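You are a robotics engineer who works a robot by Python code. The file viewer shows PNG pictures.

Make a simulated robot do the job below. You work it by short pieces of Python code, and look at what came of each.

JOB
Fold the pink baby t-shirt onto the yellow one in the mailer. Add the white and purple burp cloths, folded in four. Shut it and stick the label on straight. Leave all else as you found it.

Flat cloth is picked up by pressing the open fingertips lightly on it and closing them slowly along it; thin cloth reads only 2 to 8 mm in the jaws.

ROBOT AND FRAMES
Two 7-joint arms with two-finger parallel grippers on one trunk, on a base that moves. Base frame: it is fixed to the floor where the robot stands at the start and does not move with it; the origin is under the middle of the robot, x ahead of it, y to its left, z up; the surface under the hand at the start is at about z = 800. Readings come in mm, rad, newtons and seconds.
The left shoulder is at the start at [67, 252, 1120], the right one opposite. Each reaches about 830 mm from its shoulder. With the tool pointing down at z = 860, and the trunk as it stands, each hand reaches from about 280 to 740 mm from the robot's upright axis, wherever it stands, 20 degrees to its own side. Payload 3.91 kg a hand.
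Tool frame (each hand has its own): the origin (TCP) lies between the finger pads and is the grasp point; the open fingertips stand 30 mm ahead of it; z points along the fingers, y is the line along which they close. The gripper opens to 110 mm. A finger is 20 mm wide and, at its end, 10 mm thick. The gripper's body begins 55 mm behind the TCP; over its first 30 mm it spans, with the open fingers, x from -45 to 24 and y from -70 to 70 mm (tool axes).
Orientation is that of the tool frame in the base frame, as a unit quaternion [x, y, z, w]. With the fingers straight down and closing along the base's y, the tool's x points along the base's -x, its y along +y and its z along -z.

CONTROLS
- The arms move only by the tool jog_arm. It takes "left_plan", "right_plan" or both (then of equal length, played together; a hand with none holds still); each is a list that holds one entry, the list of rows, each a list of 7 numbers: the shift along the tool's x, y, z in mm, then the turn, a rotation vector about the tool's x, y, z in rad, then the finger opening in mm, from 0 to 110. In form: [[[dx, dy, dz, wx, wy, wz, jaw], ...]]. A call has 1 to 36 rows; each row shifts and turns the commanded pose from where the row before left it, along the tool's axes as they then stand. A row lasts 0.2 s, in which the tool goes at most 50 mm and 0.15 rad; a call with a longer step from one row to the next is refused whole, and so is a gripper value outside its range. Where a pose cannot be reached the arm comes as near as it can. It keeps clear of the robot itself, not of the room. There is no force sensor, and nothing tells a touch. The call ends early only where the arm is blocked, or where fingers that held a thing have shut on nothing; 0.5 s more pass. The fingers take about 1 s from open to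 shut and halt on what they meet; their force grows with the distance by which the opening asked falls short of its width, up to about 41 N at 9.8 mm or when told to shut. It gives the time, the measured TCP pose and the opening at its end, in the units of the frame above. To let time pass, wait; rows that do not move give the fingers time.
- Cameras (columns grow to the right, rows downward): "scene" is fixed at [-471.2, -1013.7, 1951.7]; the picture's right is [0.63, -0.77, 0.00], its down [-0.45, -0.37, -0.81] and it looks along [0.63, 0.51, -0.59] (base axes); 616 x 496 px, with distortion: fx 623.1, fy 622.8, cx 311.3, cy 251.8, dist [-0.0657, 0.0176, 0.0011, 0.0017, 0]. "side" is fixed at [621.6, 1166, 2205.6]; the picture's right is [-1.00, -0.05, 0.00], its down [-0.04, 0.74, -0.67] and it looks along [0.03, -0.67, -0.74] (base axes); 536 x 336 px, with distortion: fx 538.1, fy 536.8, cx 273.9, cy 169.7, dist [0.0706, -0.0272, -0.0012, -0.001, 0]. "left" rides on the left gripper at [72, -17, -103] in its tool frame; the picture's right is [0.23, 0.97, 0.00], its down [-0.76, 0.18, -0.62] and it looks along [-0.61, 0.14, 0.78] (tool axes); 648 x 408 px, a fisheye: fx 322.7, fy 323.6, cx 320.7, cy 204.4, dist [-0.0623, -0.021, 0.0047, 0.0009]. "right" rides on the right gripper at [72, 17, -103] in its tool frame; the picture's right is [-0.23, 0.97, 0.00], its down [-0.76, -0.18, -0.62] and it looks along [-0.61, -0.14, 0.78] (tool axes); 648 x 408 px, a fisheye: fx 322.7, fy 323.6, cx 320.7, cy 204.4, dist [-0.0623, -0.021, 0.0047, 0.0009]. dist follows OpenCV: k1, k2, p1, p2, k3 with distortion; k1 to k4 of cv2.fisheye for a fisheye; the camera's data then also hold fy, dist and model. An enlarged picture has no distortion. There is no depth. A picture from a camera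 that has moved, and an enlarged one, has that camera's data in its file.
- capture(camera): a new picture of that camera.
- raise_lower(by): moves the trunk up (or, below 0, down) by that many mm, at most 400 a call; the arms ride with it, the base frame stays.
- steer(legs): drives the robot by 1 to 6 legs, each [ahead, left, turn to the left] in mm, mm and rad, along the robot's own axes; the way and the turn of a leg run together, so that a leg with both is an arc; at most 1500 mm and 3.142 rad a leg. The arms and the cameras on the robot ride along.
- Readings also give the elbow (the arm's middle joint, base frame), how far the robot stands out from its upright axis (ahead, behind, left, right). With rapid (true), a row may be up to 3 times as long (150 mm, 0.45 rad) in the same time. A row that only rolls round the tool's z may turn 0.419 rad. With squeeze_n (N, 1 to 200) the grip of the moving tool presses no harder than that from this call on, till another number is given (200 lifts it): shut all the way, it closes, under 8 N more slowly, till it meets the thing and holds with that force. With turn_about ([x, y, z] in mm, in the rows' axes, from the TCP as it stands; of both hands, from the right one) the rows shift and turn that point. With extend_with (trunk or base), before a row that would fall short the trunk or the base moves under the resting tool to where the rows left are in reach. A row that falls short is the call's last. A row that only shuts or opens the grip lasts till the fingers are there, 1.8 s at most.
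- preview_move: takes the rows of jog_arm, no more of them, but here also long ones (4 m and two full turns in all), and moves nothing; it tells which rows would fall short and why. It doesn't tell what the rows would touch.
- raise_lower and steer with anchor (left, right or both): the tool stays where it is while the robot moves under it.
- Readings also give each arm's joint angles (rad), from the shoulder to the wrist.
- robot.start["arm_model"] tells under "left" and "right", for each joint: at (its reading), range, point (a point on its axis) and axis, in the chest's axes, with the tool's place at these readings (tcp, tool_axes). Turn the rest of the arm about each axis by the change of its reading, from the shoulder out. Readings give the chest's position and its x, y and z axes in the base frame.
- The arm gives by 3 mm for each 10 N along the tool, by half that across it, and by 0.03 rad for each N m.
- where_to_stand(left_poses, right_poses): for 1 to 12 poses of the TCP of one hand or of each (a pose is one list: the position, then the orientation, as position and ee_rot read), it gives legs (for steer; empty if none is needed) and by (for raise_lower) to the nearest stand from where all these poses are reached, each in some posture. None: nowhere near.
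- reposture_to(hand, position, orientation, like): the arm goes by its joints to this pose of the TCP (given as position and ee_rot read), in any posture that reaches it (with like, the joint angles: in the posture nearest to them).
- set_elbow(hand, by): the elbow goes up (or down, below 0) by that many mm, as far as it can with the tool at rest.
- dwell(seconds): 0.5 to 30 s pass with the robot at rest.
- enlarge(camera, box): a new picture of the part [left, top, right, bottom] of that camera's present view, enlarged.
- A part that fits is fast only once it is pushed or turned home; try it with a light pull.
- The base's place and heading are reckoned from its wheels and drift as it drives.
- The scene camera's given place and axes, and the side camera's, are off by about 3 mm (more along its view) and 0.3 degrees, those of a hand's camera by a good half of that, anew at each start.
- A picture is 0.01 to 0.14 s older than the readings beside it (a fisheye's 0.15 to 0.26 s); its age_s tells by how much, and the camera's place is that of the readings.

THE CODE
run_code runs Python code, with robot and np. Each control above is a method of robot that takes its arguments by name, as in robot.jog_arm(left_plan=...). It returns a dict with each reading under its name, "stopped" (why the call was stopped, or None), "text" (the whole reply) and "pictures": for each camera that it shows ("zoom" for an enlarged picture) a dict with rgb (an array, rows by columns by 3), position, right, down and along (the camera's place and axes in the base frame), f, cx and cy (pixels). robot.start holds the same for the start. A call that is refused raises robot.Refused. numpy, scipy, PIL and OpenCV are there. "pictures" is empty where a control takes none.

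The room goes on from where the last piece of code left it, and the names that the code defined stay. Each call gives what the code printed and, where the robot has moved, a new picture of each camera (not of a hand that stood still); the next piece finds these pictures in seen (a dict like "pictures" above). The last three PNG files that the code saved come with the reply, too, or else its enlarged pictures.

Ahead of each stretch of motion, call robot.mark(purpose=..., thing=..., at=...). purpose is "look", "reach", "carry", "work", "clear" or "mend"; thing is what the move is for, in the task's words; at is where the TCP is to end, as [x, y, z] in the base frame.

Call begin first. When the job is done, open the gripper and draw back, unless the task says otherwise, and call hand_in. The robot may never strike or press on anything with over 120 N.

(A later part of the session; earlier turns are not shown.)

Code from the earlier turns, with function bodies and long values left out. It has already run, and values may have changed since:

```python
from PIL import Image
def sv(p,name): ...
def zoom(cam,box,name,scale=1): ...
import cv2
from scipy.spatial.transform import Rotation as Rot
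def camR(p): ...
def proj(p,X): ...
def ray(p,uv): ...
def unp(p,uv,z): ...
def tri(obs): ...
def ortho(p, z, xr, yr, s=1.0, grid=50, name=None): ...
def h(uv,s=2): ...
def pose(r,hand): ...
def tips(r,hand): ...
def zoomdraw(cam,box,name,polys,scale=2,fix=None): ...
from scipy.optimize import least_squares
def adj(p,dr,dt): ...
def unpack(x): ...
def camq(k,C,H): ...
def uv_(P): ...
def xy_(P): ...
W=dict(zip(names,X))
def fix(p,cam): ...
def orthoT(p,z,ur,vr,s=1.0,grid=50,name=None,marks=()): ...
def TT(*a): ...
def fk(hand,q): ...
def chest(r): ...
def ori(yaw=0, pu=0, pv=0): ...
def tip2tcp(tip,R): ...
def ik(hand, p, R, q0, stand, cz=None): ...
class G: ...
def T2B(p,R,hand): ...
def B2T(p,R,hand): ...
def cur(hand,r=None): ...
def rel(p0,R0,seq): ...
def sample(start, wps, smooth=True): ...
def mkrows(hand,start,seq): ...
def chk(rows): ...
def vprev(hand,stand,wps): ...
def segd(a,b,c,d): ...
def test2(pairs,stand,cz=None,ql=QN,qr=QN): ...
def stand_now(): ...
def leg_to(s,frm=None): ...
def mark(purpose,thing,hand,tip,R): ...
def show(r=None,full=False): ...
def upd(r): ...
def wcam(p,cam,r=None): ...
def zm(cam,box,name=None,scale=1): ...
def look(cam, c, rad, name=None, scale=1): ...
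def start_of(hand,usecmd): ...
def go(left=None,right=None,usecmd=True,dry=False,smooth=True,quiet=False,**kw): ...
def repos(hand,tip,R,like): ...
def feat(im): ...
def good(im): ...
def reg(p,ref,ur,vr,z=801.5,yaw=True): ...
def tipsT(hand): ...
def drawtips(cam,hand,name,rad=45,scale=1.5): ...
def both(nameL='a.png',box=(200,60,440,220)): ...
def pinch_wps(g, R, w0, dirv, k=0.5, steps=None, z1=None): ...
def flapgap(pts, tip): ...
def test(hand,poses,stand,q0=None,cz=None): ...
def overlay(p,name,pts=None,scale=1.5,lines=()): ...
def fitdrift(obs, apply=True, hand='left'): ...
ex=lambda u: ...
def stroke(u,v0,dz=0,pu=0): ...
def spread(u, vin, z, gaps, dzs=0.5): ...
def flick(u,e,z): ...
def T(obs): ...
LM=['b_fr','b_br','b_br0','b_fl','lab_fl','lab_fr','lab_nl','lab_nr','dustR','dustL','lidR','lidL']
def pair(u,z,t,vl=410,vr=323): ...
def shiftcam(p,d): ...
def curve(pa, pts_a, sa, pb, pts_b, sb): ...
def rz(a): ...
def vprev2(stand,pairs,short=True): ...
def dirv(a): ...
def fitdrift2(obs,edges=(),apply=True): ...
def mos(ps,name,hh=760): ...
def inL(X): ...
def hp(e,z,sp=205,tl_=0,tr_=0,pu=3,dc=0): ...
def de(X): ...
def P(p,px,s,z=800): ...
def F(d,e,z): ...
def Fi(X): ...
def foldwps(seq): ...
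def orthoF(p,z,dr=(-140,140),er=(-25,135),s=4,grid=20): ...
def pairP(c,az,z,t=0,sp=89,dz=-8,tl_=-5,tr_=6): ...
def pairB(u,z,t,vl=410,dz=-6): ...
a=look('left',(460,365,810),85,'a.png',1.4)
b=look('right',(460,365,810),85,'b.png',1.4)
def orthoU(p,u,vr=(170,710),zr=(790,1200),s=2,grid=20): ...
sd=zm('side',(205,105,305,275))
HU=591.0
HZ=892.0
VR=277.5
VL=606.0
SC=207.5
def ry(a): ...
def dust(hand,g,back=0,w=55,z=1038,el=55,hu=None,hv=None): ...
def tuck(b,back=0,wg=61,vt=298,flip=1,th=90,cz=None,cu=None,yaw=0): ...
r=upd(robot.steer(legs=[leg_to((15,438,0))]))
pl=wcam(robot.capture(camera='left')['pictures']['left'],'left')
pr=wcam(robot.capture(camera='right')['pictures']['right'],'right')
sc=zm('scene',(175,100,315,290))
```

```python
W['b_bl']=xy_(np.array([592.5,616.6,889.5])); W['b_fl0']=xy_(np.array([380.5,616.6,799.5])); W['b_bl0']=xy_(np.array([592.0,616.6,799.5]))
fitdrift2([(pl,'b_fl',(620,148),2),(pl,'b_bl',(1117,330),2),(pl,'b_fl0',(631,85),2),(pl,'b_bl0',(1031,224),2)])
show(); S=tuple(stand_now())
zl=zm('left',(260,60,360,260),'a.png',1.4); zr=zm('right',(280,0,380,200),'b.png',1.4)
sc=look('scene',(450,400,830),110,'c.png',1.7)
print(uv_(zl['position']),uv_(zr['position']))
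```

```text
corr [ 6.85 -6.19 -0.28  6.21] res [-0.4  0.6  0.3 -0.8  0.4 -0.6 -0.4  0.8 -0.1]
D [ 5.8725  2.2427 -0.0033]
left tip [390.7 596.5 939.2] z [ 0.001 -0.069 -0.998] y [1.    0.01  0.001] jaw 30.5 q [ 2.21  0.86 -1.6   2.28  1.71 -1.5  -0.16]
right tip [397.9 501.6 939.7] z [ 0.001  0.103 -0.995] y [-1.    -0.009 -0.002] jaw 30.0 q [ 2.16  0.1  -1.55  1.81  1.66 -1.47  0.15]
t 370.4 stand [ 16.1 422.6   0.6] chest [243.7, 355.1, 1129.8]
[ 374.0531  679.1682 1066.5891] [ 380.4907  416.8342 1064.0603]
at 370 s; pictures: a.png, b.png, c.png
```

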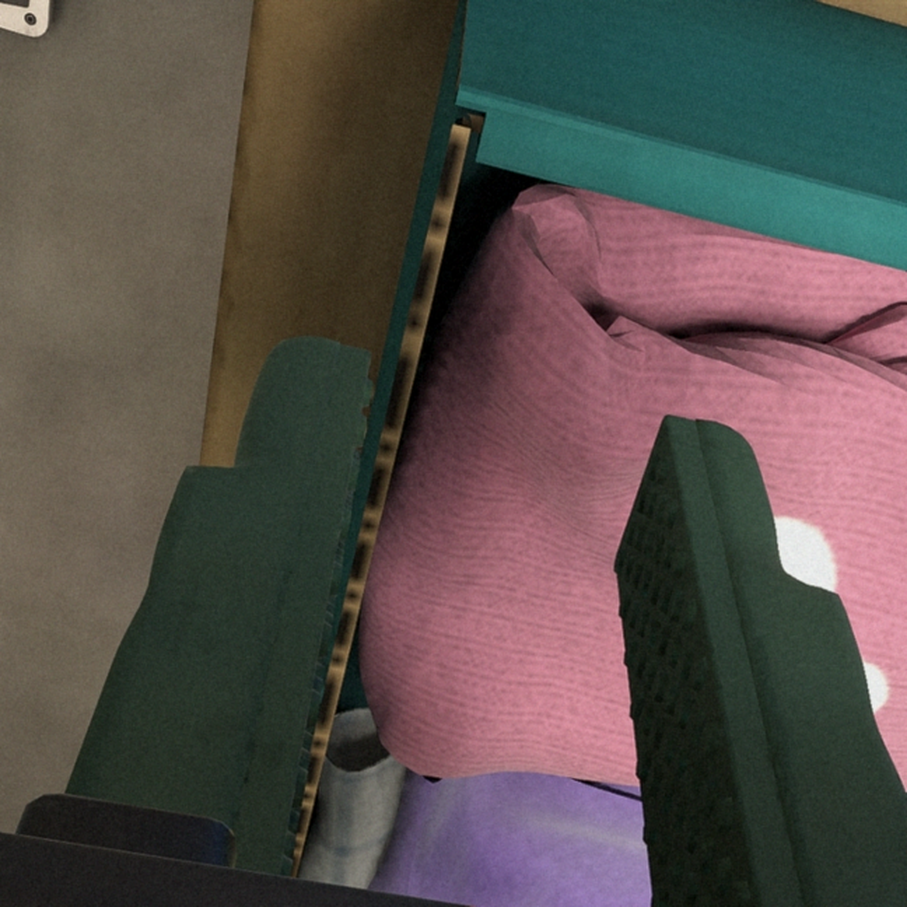

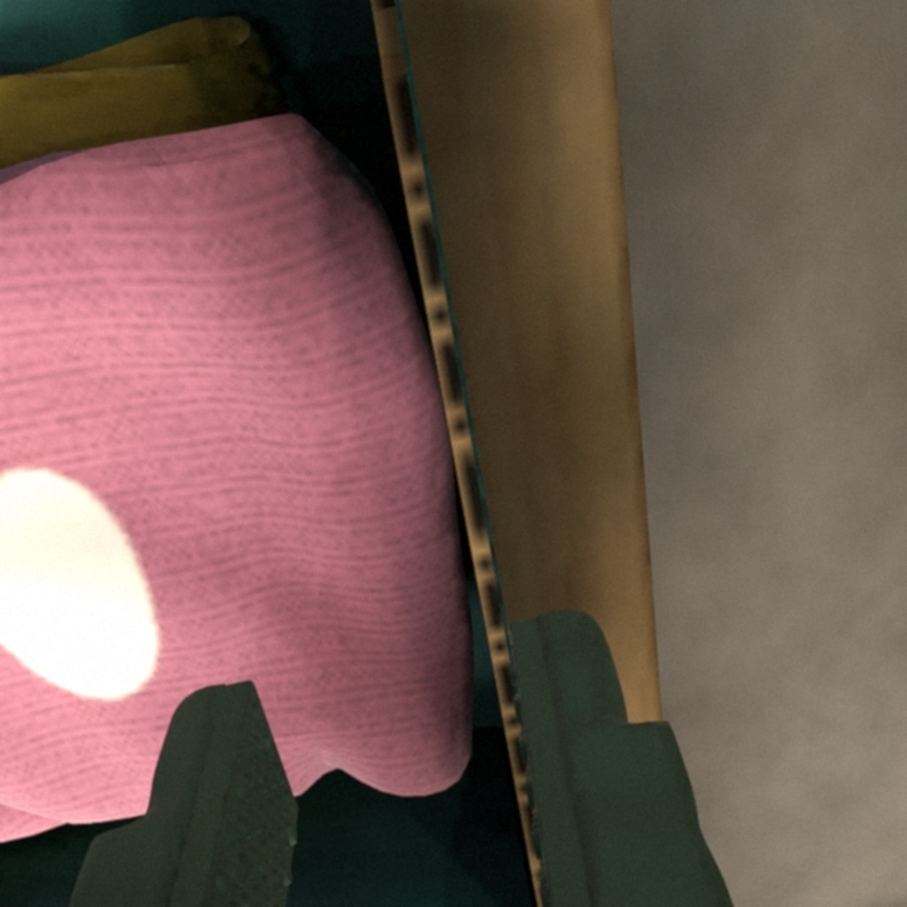

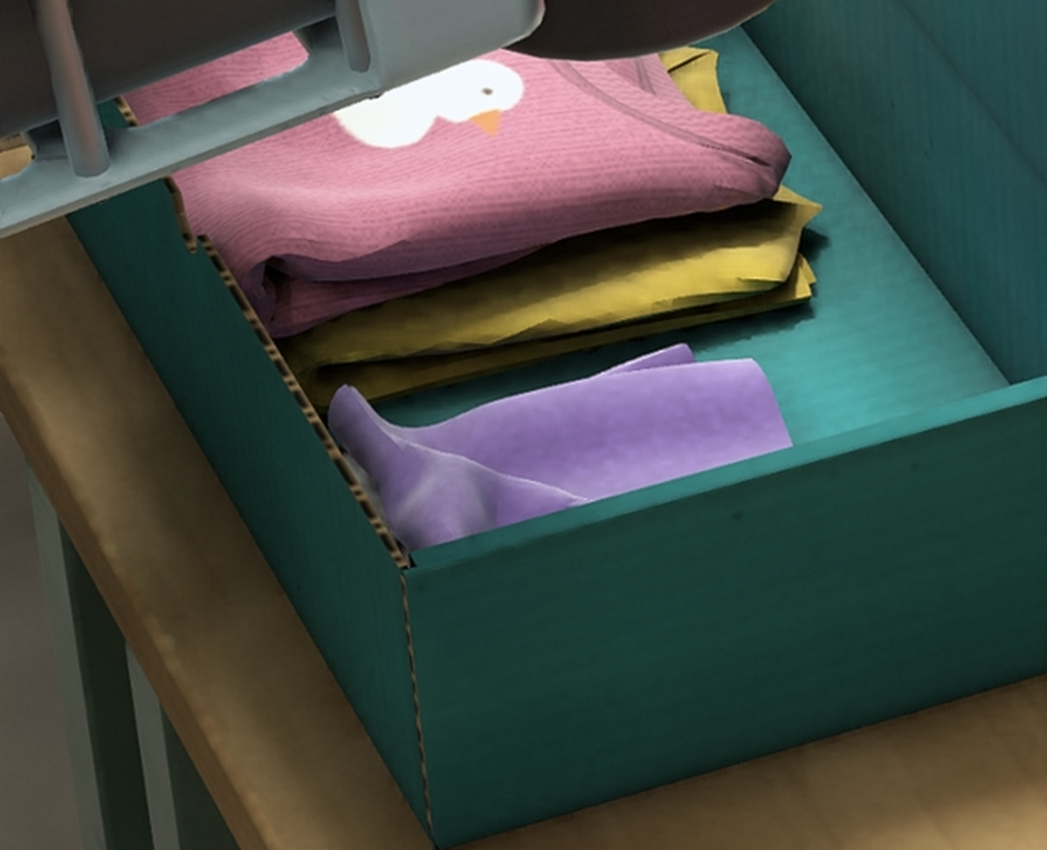

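```python
print(T([(sc,h((345,386),1.7)),(a,h((245,270),1.4))]))
print(T([(sc,h((752,360),1.7)),(a,h((713,451),1.4))]),T([(sc,h((688,345),1.7)),(a,h((679,378),1.4))]))
print(T([(shiftcam(b,(-6,7,0)),h((686,349),1.4)),(a,h((190,690),1.4))]))
print('ridge',T([(sc,h((470,465),1.7)),(a,h((330,622),1.4))]),T([(sc,h((580,498),1.7)),(a,h((470,665),1.4))]))
sd=look('side',(450,370,820),90,'a.png',2.1)
```

```text
(array([412., 432., 828.]), array([0.8, 0.8]))
(array([526., 416., 812.]), array([1.1, 1.1])) (array([512., 430., 812.]), array([0.3, 0.3]))
(array([408., 323., 821.]), array([4.9, 4.9]))
ridge (array([436., 366., 840.]), array([8.8, 8.8])) (array([469., 358., 829.]), array([15.1, 15.1]))
at 370 s; pictures: a.png
```

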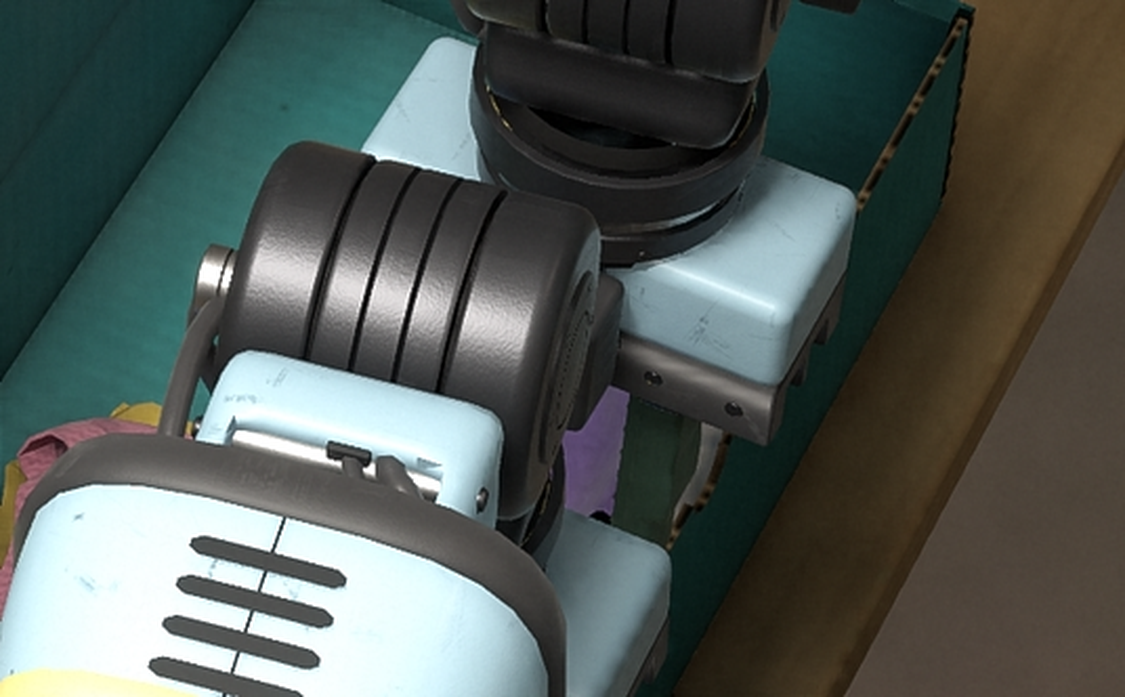

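```python
OFFR=np.array([6,-6,0.])
pL,RL=dust('left',0,58); pR,RR=dust('right',0,58); pR=pR+OFFR
wl=[(np.array([440,650,1010.]),ori(-90,0,-15),32,5),(np.array([535,702,1082.]),ori(-90,0,-29),34,5),(pL,RL,34,4)]
wr=[(np.array([440,345,1010.]),ori(90,0,15),32,5),(np.array([535,190,1082.]),ori(90,0,29),34,5),(pR,RR,34,4)]
r=go(left=wl,right=wr,dry=True)
if 'every row' in r['text']:
    mark('reach','mailer side flaps','left',*dust('left',0))
    r=go(left=wl,right=wr)
    zl=zm('left',(200,20,440,260)); zr=zm('right',(200,20,440,260))
    overlay(zl,'a.png',LM,1.4); overlay(zr,'b.png',LM,1.4)
```

```text
left 14 rows, max step (np.float64(30.6), np.float64(0.049))
right 14 rows, max step (np.float64(48.9), np.float64(0.049))
every row is in reach
left tip [ 590.5  694.6 1085.5] z [-0.003 -0.577 -0.817] y [ 1.    -0.002 -0.002] jaw 33.4 q [ 2.22  0.85 -1.36  1.25  2.13 -1.64 -1.06]
right tip [ 597.2  184.2 1084.8] z [-0.005  0.574 -0.819] y [-1.    -0.004  0.003] jaw 33.1 q [ 2.13  0.81 -1.21  1.3   2.03 -1.65 -0.95]
t 373.6 stand [ 16.  422.9   0.6] chest [243.7, 355.8, 1129.1]
left meas-cmd [-0.4  0.4 -0.1] [-0.004  0.002 -0.002]
right meas-cmd [ 0.3  0.9 -0.7] [0.001 0.003 0.004]
at 374 s; pictures: scene, right, left, side, a.png, b.png
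```

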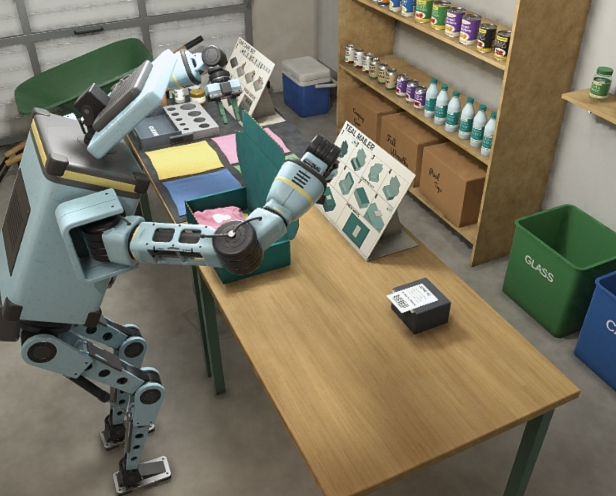

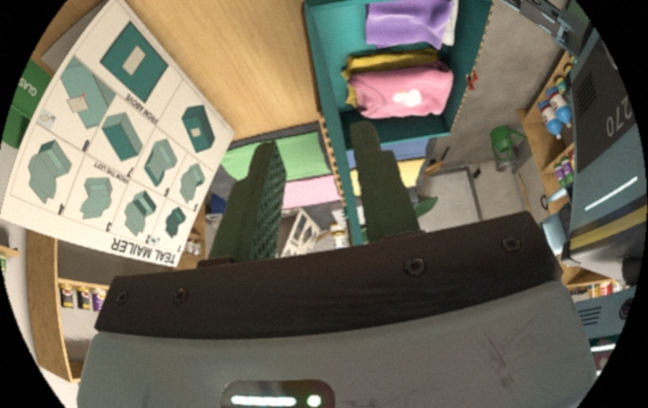

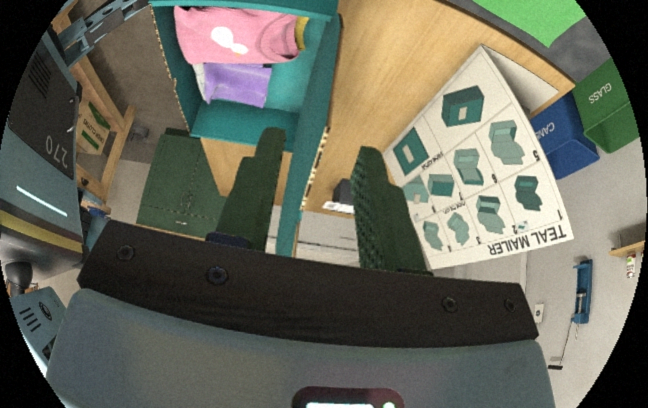

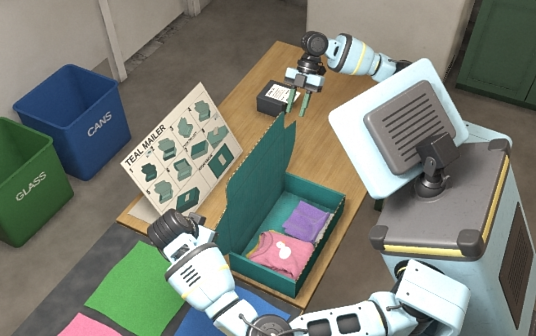

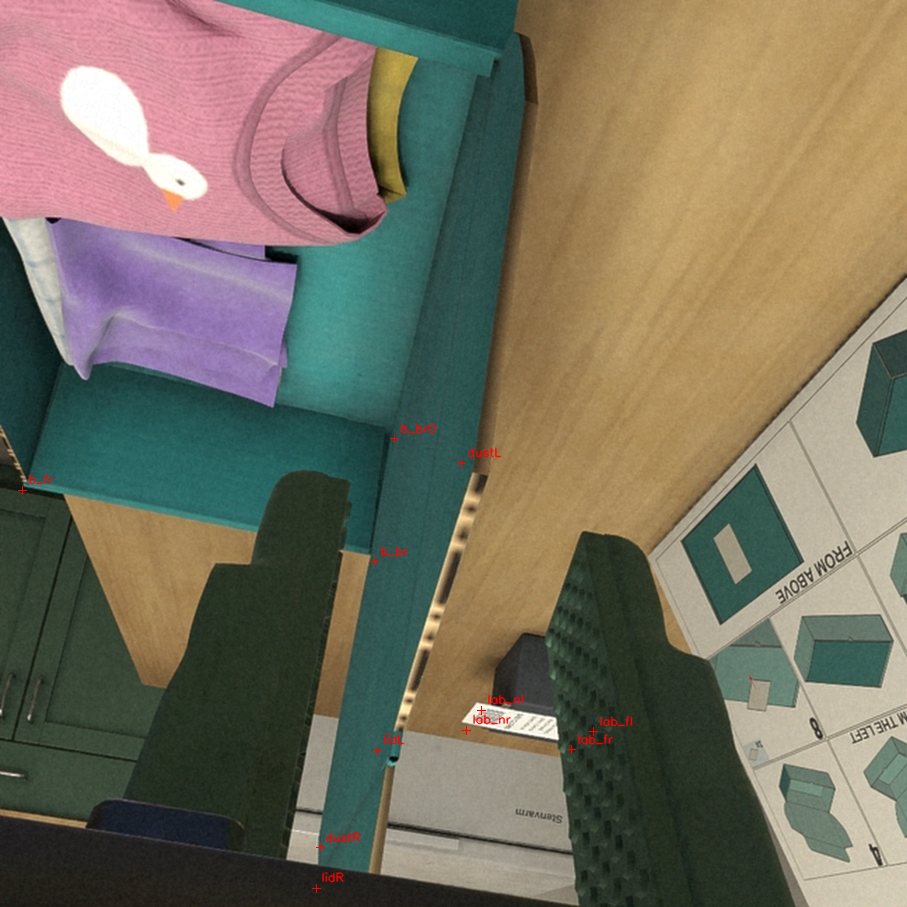

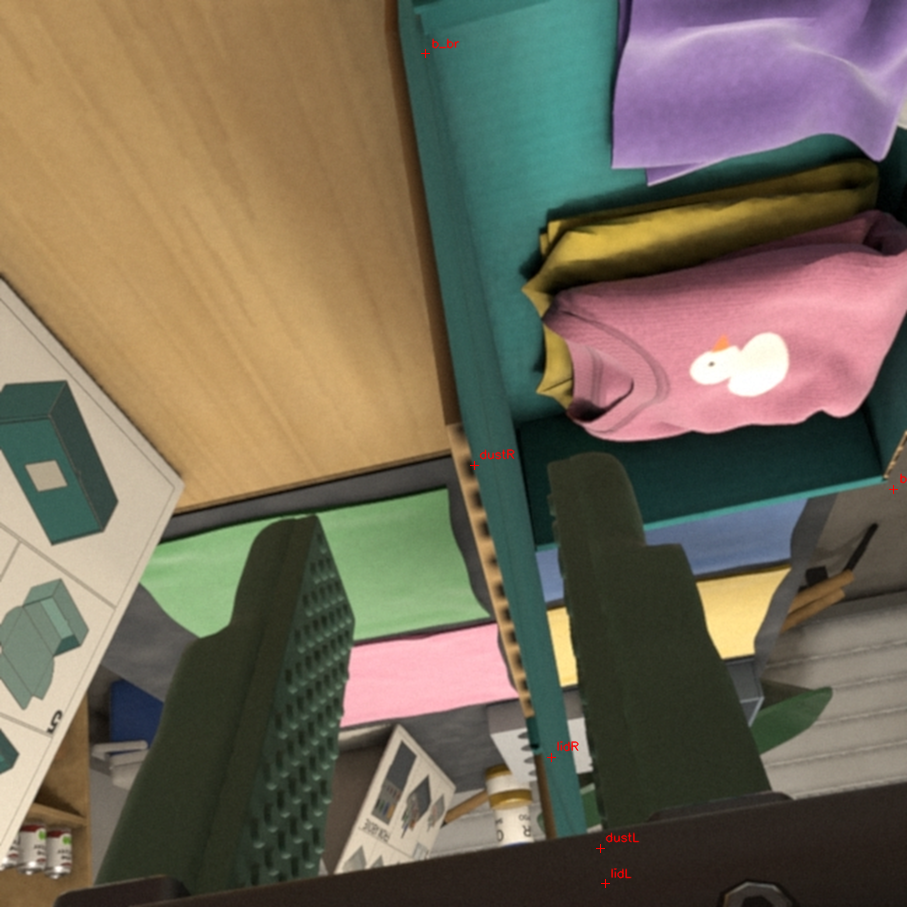

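```python
def fitoff(obs):
    def f(x):
        out=[]
        for p,X,uv,s in obs:
            q=shiftcam(p,-x); Xb=xy_(np.array(X,float)); d=np.linalg.norm(Xb-q['position']); out+=list((proj(q,Xb)-h(uv,s))*d/q['f'])
        return np.r_[out,x[2]*0.3]
    s=least_squares(f,np.zeros(3)); print('told-true',s.x.round(1),'res',s.fun.round(1)); return s.x
oL=fitoff([(zl,(591.2,687.6,1063.9),(481,474),1.4),(zl,(591,606.1,1097),(394,758),1.4),(zl,(592.5,616.6,889.5),(504,58),1.4)])
oR=fitoff([(zr,(592.2,196.9,1064.5),(455,425),1.4),(zr,(591.6,277.3,1098),(533,745),1.4)])
print(P(zl,(481,474),1.4,1064),P(zr,(455,425),1.4,1065))
sd=look('side',(591,195,1075),45)
tR,RR_,jw=cur('right')
overlay(sd,'a.png',['dustR','lidR'],2,[[tR-OFFR+RR_@np.array([x,y,0]) for x in(-8,8)] for y in(-jw/2,jw/2)])
sc=look('scene',(591,690,1075),55)
tL,RL_,jw=cur('left')
overlay(sc,'b.png',['dustL','lidL'],1.5,[[tL+RL_@np.array([x,y,0]) for x in(-8,8)] for y in(-jw/2,jw/2)])
```

```text
told-true [2.7 1.4 0.7] res [-0.6 -1.5 -1.2  0.6  1.5  0.7  0.2]
told-true [  1.9 -12.   -0.5] res [-1.   0.2  1.  -0.2 -0.2]
[ 595.1148  685.5165 1064.    ] [ 592.9948  183.3584 1065.    ]
at 374 s; pictures: a.png, b.png
```

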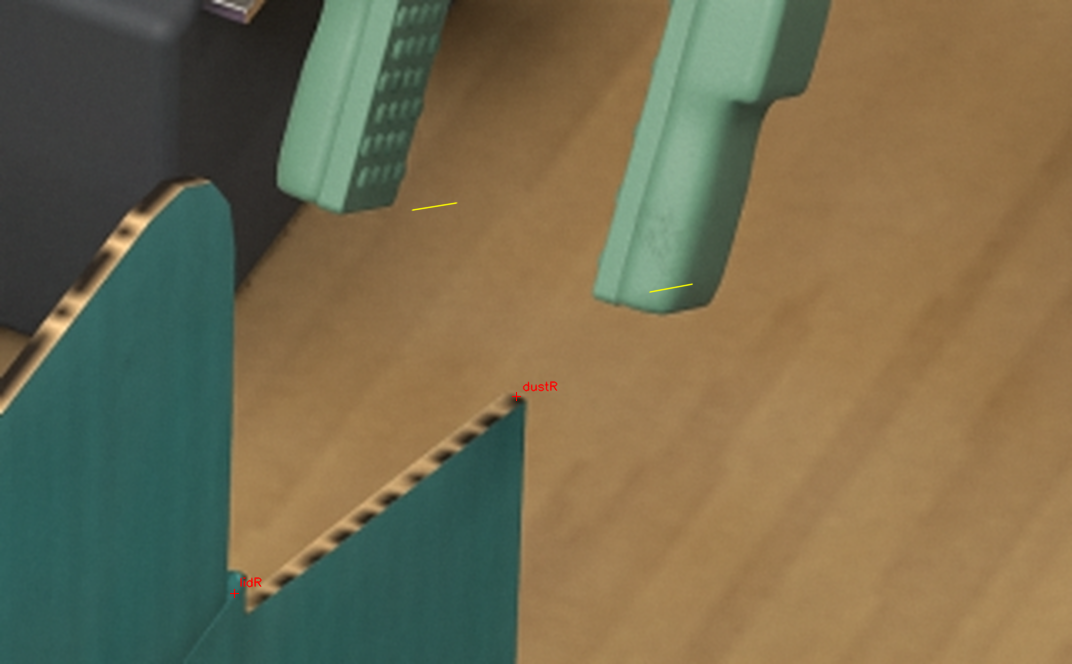

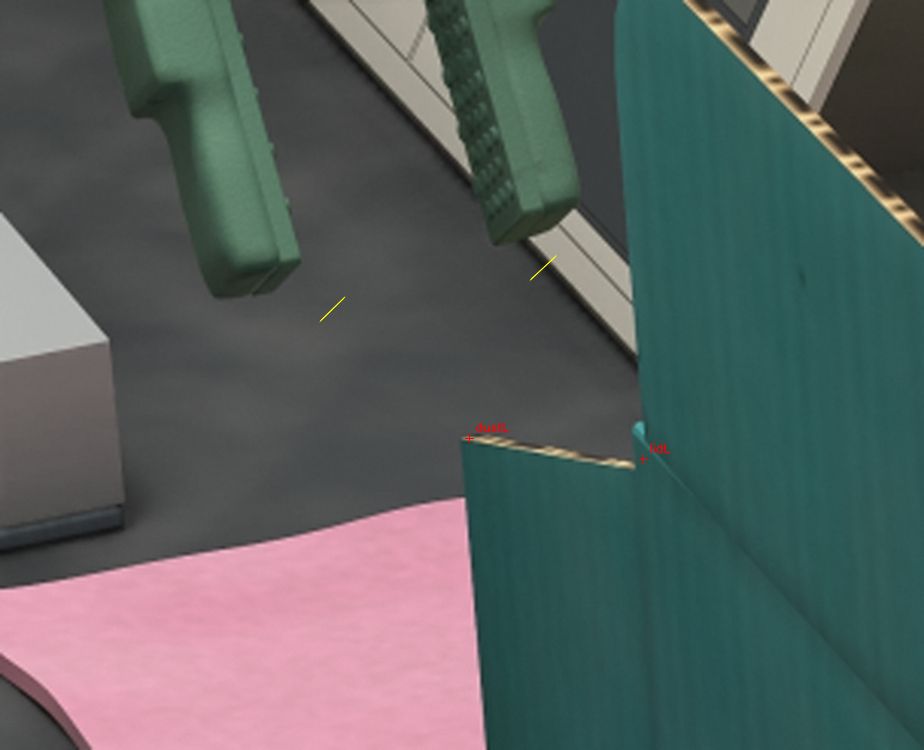

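```python
def anchor(p,pts,s):
    # shift camera p across its view so that the told points project on the given pixels
    def f(x):
        q=dict(p); q['position']=np.array(p['position'])+x[0]*np.array(p['right'])+x[1]*np.array(p['down'])
        return np.concatenate([proj(q,xy_(X))-h(uv,s) for X,uv in pts])
    s_=least_squares(f,np.zeros(2)); x=s_.x; q=dict(p); q['position']=np.array(p['position'])+x[0]*np.array(p['right'])+x[1]*np.array(p['down'])
    print('anchor',x.round(1),s_.fun.round(1)); return q
tL,RL_,jl=cur('left'); tR,RR_,jr=cur('right')
scA=anchor(sc,[(tL+RL_@[0,-jl/2,0],(287,276)),(tL+RL_@[0,jl/2,0],(508,231))],1.5)
sdA=anchor(sd,[(tR+RR_@[0,-jr/2,0],(369,209)),(tR+RR_@[0,jr/2,0],(619,293))],2)
print('L corner',T([(scA,h((469,437),1.5)),(zl,h((481,474),1.4))]),'L lid',T([(scA,h((640,426),1.5)),(zl,h((394,758),1.4))]))
print('R corner',T([(sdA,h((518,398),2)),(zr,h((455,425),1.4))]),'R lid',T([(sdA,h((237,577),2)),(zr,h((533,745),1.4))]))
for p,t,R,j,n in((zl,tL,RL_,jl,'a.png'),(zr,tR,RR_,jr,'b.png')):
    overlay(p,n,[],1.2,[[t+R@np.array([x,y,0]) for x in(-8,8)] for y in(-j/2,j/2)])
```

```text
anchor [6.  5.2] [ 3.3 -1.3 -3.4  1.3]
anchor [ 4.6 -6. ] [ 3.6  0.7 -3.6 -0.7]
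L corner (array([ 595.,  681., 1061.]), array([0.6, 0.6])) L lid (array([ 595.,  602., 1096.]), array([0.1, 0.1]))
R corner (array([ 593.,  186., 1063.]), array([0.5, 0.5])) R lid (array([ 594.,  264., 1097.]), array([0.9, 0.9]))
at 374 s; pictures: a.png, b.png
```

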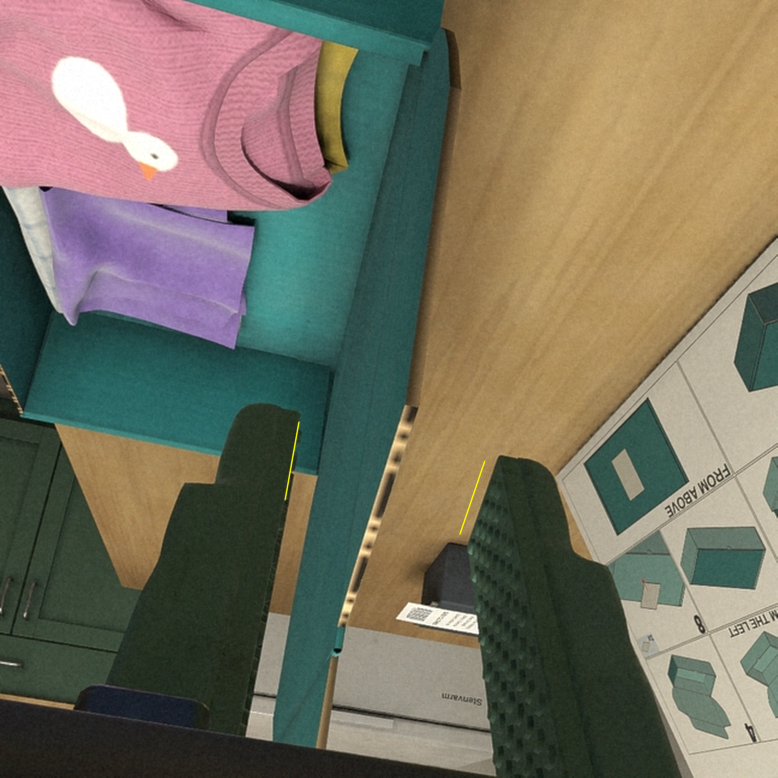

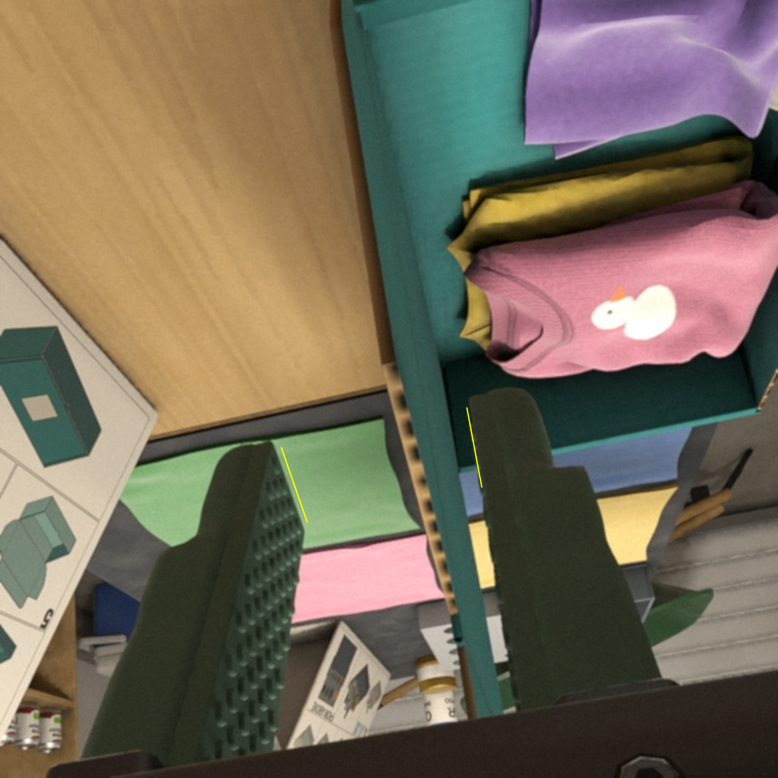

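```python
def dL(g,back=0,**k): return dust('left',g,back,z=1036,hu=594,hv=601.5,**k)
def dRr(g,back=0,**k): return dust('right',g,back,z=1036,hu=593.5,hv=265.7,**k)
wl=[(*dL(0,30),28,2),(*dL(0,0),22,3)]; wr=[(*dRr(0,30),28,2),(*dRr(0,0),22,3)]
mark('reach','mailer side flaps','left',*dL(0))
r=go(left=wl,right=wr,quiet=True)
r=go(left=[(*dL(0),0,1)],right=[(*dRr(0),0,1)],squeeze_n=14)
zl=zm('left',(240,60,400,220)); zr=zm('right',(240,60,400,220)); mos([zl,zr],'a.png',700)
sd=zm('side',(190,70,340,290),'b.png',2.2)
```

```text
left tip [ 593.7  657.2 1036. ] z [-0.008 -0.574 -0.819] y [ 1.    -0.005 -0.006] jaw 2.6 q [ 2.14  0.83 -1.4   1.34  2.1  -1.5  -1.02]
right tip [ 593.4  211.4 1035.5] z [ 0.001  0.573 -0.82 ] y [-1.    -0.001 -0.002] jaw 2.6 q [ 2.05  0.83 -1.25  1.41  2.01 -1.52 -0.92]
t 377.3 stand [ 15.9 422.9   0.6] chest [243.7, 355.7, 1128.9]
left meas-cmd [-0.1  0.7  0. ] [-0.     0.006 -0.005]
right meas-cmd [-0.2  0.7 -0.5] [-0.001 -0.002  0.001]
[(1.08, 700), (1.08, 700)]
at 377 s; pictures: scene, right, left, side, a.png, b.png
```

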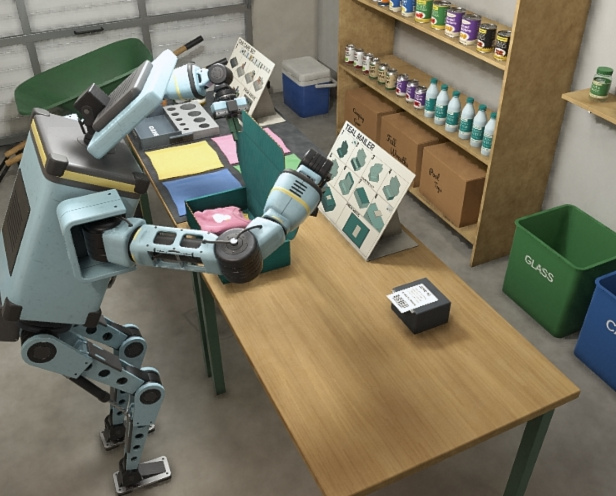

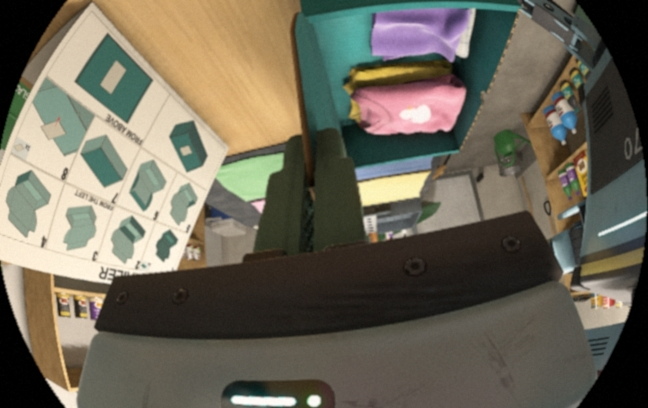

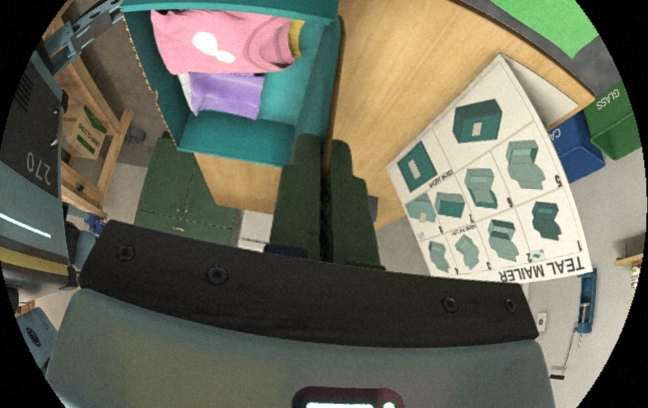

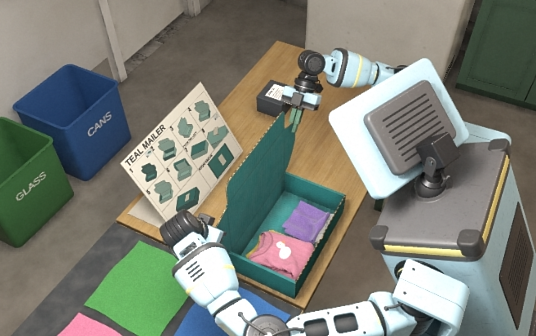

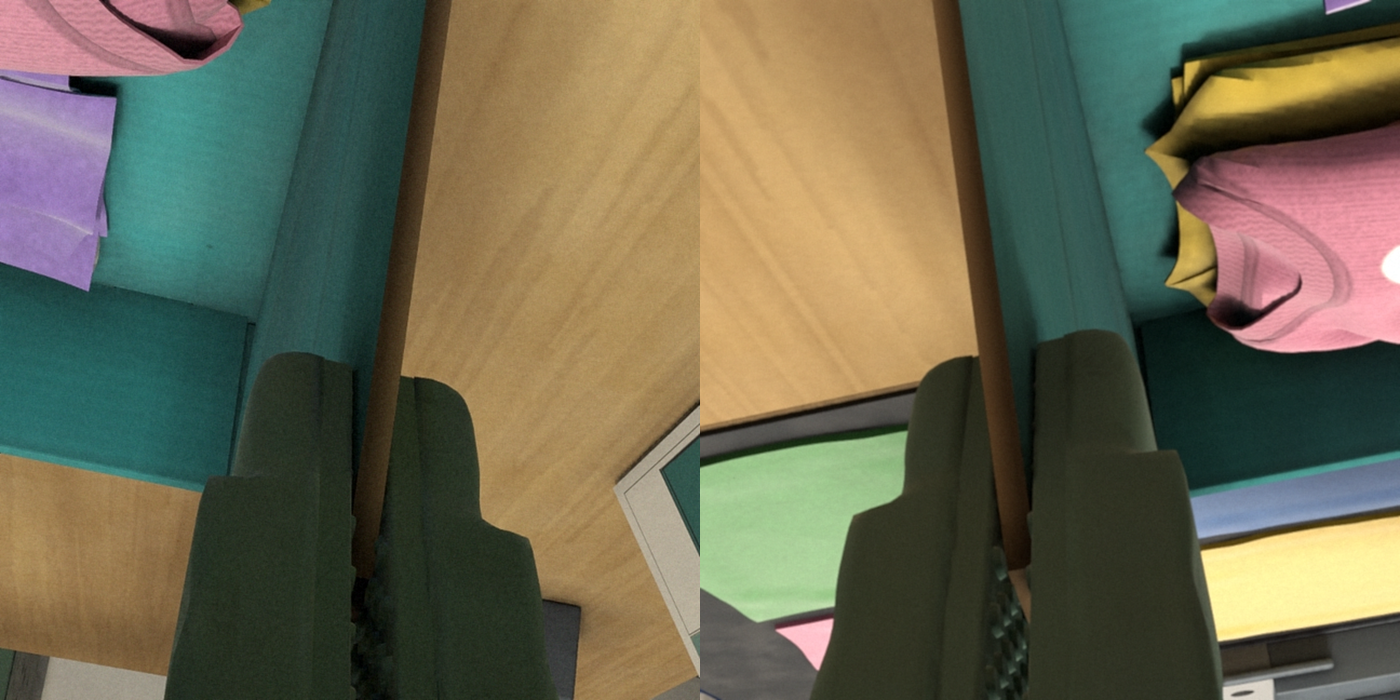

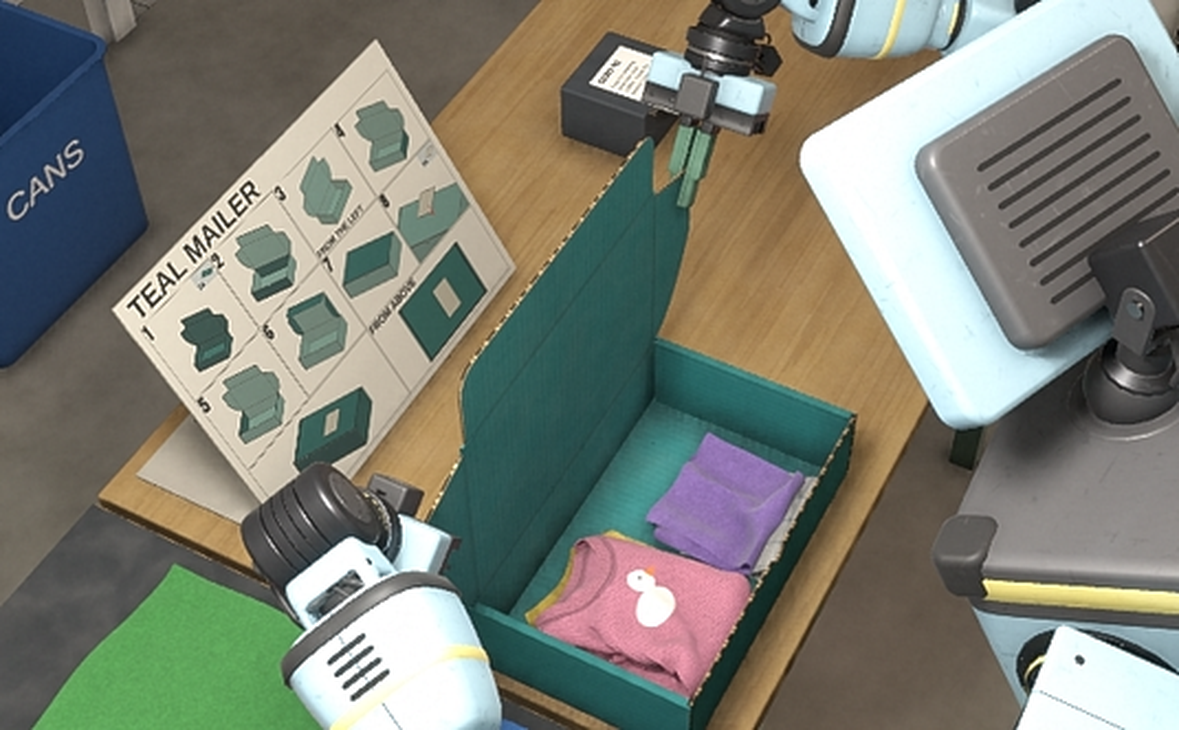

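```python
gs=[4,10,17,25,33,41,49,57,65,73,81,89,97,104,109,112]
wl=[(*dL(g),0,1) for g in gs]; wr=[(*dRr(g),0,1) for g in gs]
r=go(left=wl,right=wr,dry=True)
if 'every row' in r['text']:
    mark('work','mailer side flaps','left',*dL(112))
    r=go(left=wl,right=wr)
    zl=zm('left',(170,0,470,240)); zr=zm('right',(170,0,470,240)); mos([zl,zr],'a.png',700)
    sd=zm('side',(190,70,340,290)); overlay(sd,'b.png',LM,2.2)
    sc=zm('scene',(175,100,315,290)); overlay(sc,'c.png',LM,1.8)
```

```text
left 16 rows, max step (np.float64(10.1), np.float64(0.14))
right 16 rows, max step (np.float64(10.1), np.float64(0.14))
every row is in reach
left tip [ 543.2  582.3 1037.4] z [ 0.535  0.217 -0.816] y [-0.376  0.927  0.001] jaw 2.6 q [ 2.4   0.58 -1.64  2.04  1.27 -1.7   1.78]
right tip [ 542.   285.9 1036.7] z [ 0.536 -0.215 -0.817] y [0.377 0.926 0.003] jaw 2.6 q [ 2.32  0.54 -1.55  2.02  1.24 -1.78  1.82]
t 381.0 stand [ 16.  423.    0.6] chest [243.4, 355.8, 1128.6]
left meas-cmd [0.1 1.3 1.3] [ 0.002 -0.004  0.001]
right meas-cmd [-0.6 -0.4  0.6] [ 0.002 -0.005 -0.002]
[(1.08, 700), (1.08, 700)]
at 381 s; pictures: scene, right, left, side, a.png, b.png, c.png
```

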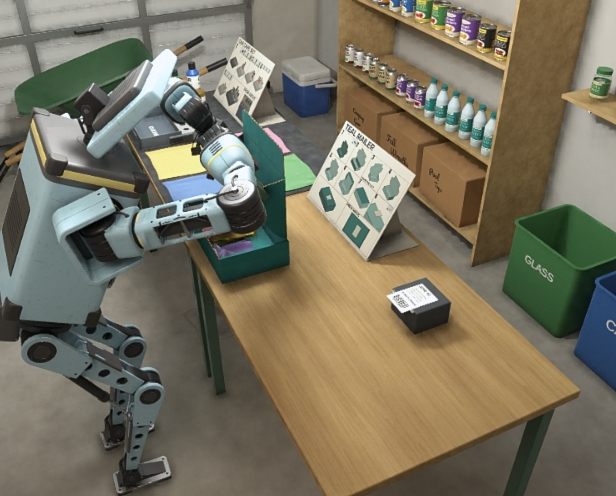

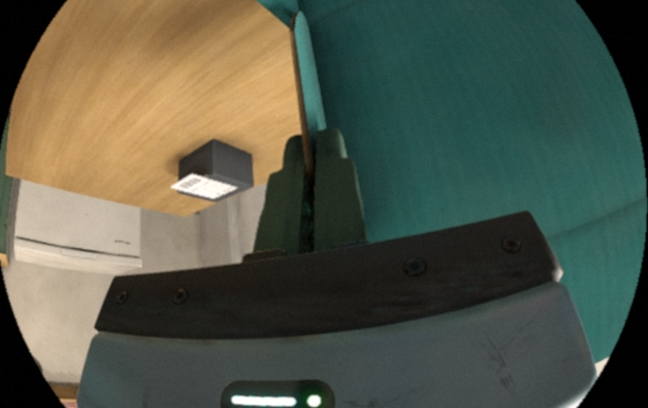

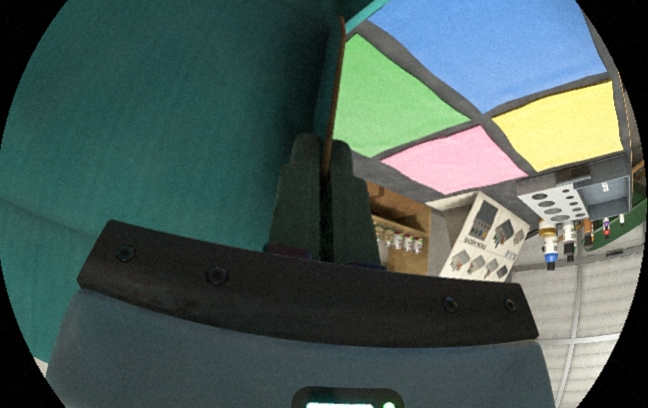

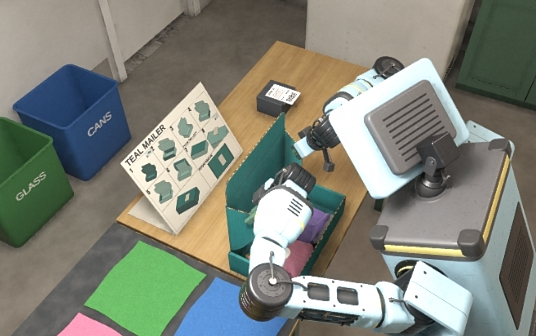

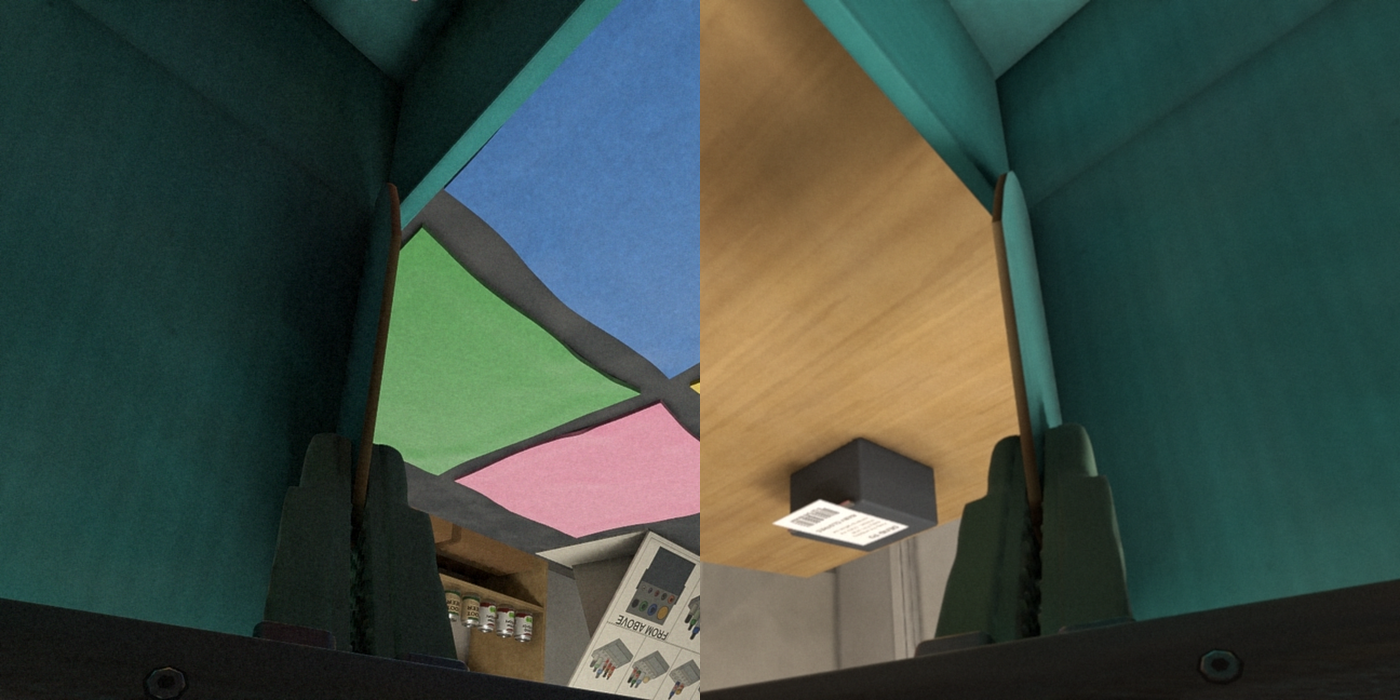

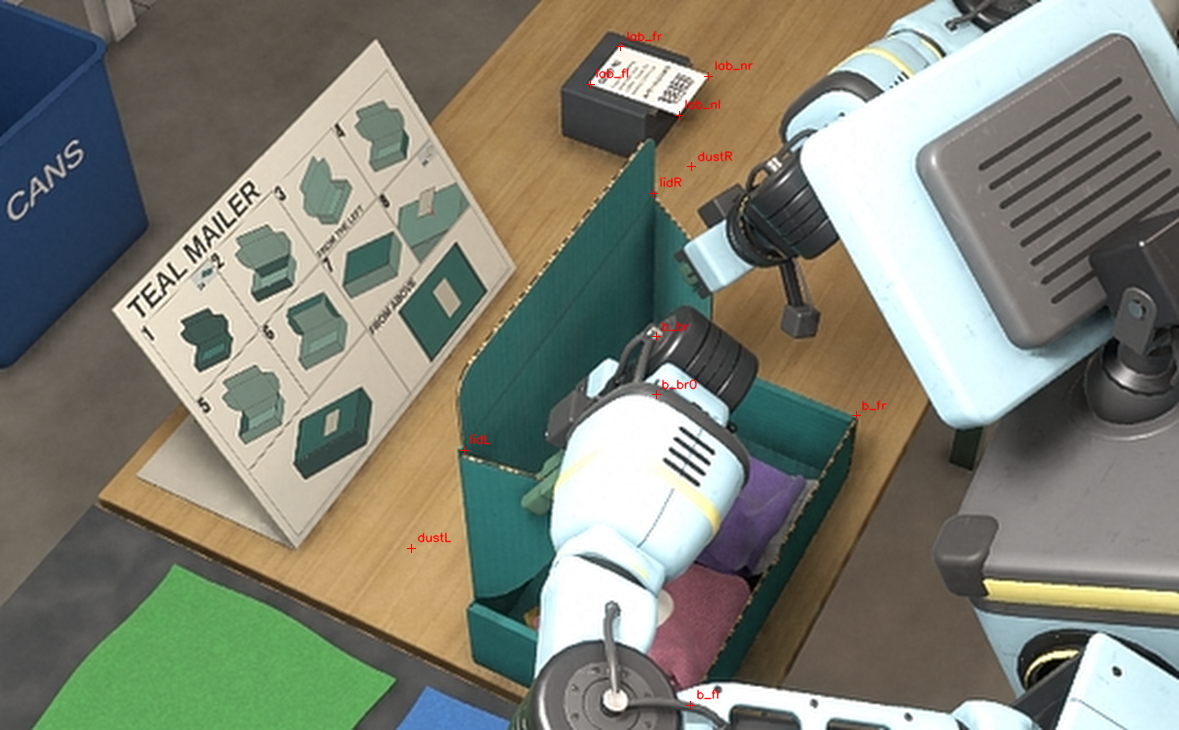

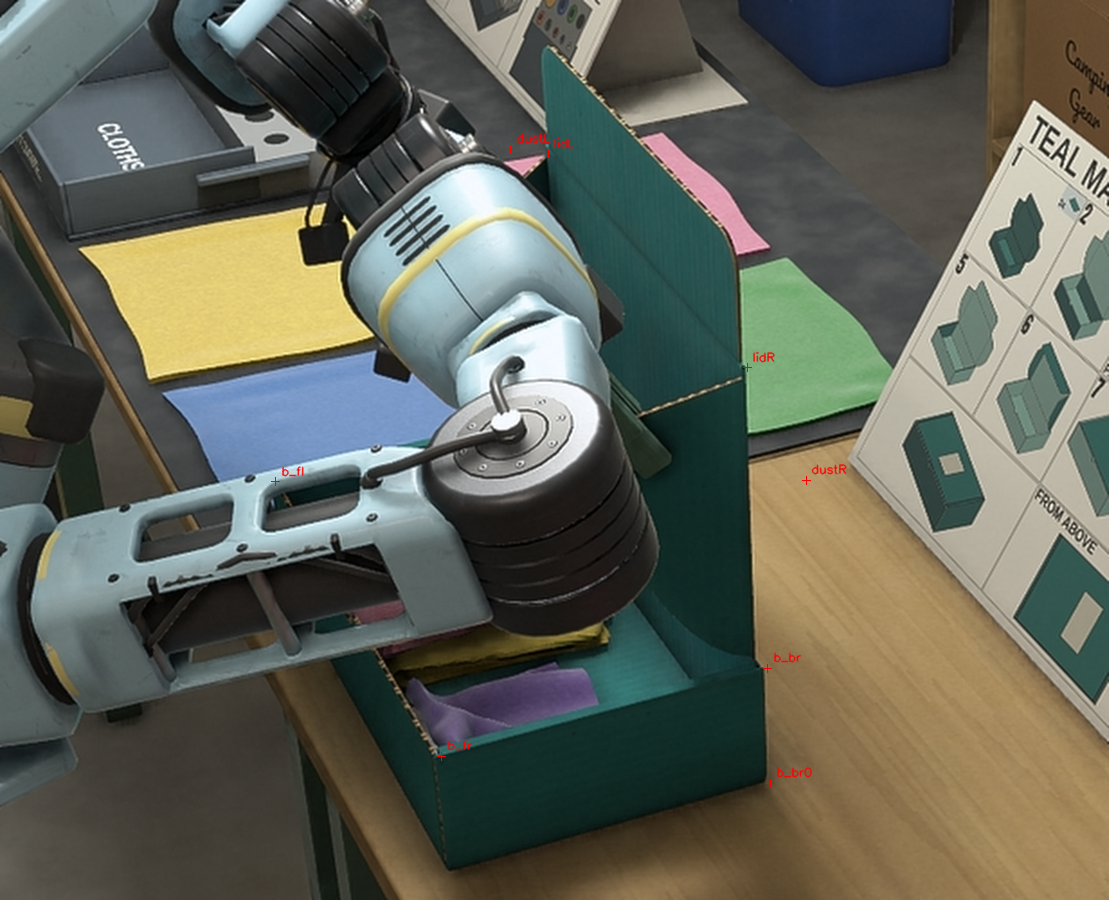

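```python
seq=[(108,12,1),(103,24,1),(98,36,1),(96,42,1),(96,42,2)]
r=go(left=[(*dL(g),j,n) for g,j,n in seq],right=[(*dRr(g),j,n) for g,j,n in seq])
zl=zm('left',(200,0,440,240)); zr=zm('right',(200,0,440,240)); mos([zl,zr],'a.png',778)
sd=zm('side',(190,70,340,290)); overlay(sd,'b.png',LM,2.2)
```

```text
left tip [ 539.7  596.6 1035.8] z [ 0.571  0.059 -0.819] y [-0.101  0.995  0.002] jaw 42.2 q [ 2.37  0.74 -1.6   2.13  1.25 -1.55  1.48]
right tip [ 538.6  271.8 1035.9] z [ 0.574 -0.059 -0.816] y [0.104 0.995 0.001] jaw 42.0 q [ 2.3   0.7  -1.51  2.13  1.22 -1.63  1.53]
t 382.3 stand [ 16.  423.    0.6] chest [244.0, 355.9, 1128.4]
left meas-cmd [ 0.3  0.8 -0.2] [ 0.002 -0.001 -0.004]
right meas-cmd [-0.3  0.3 -0.2] [ 0.    -0.005  0.001]
[(1.201, 778), (1.201, 778)]
at 382 s; pictures: scene, right, left, side, a.png, b.png
```

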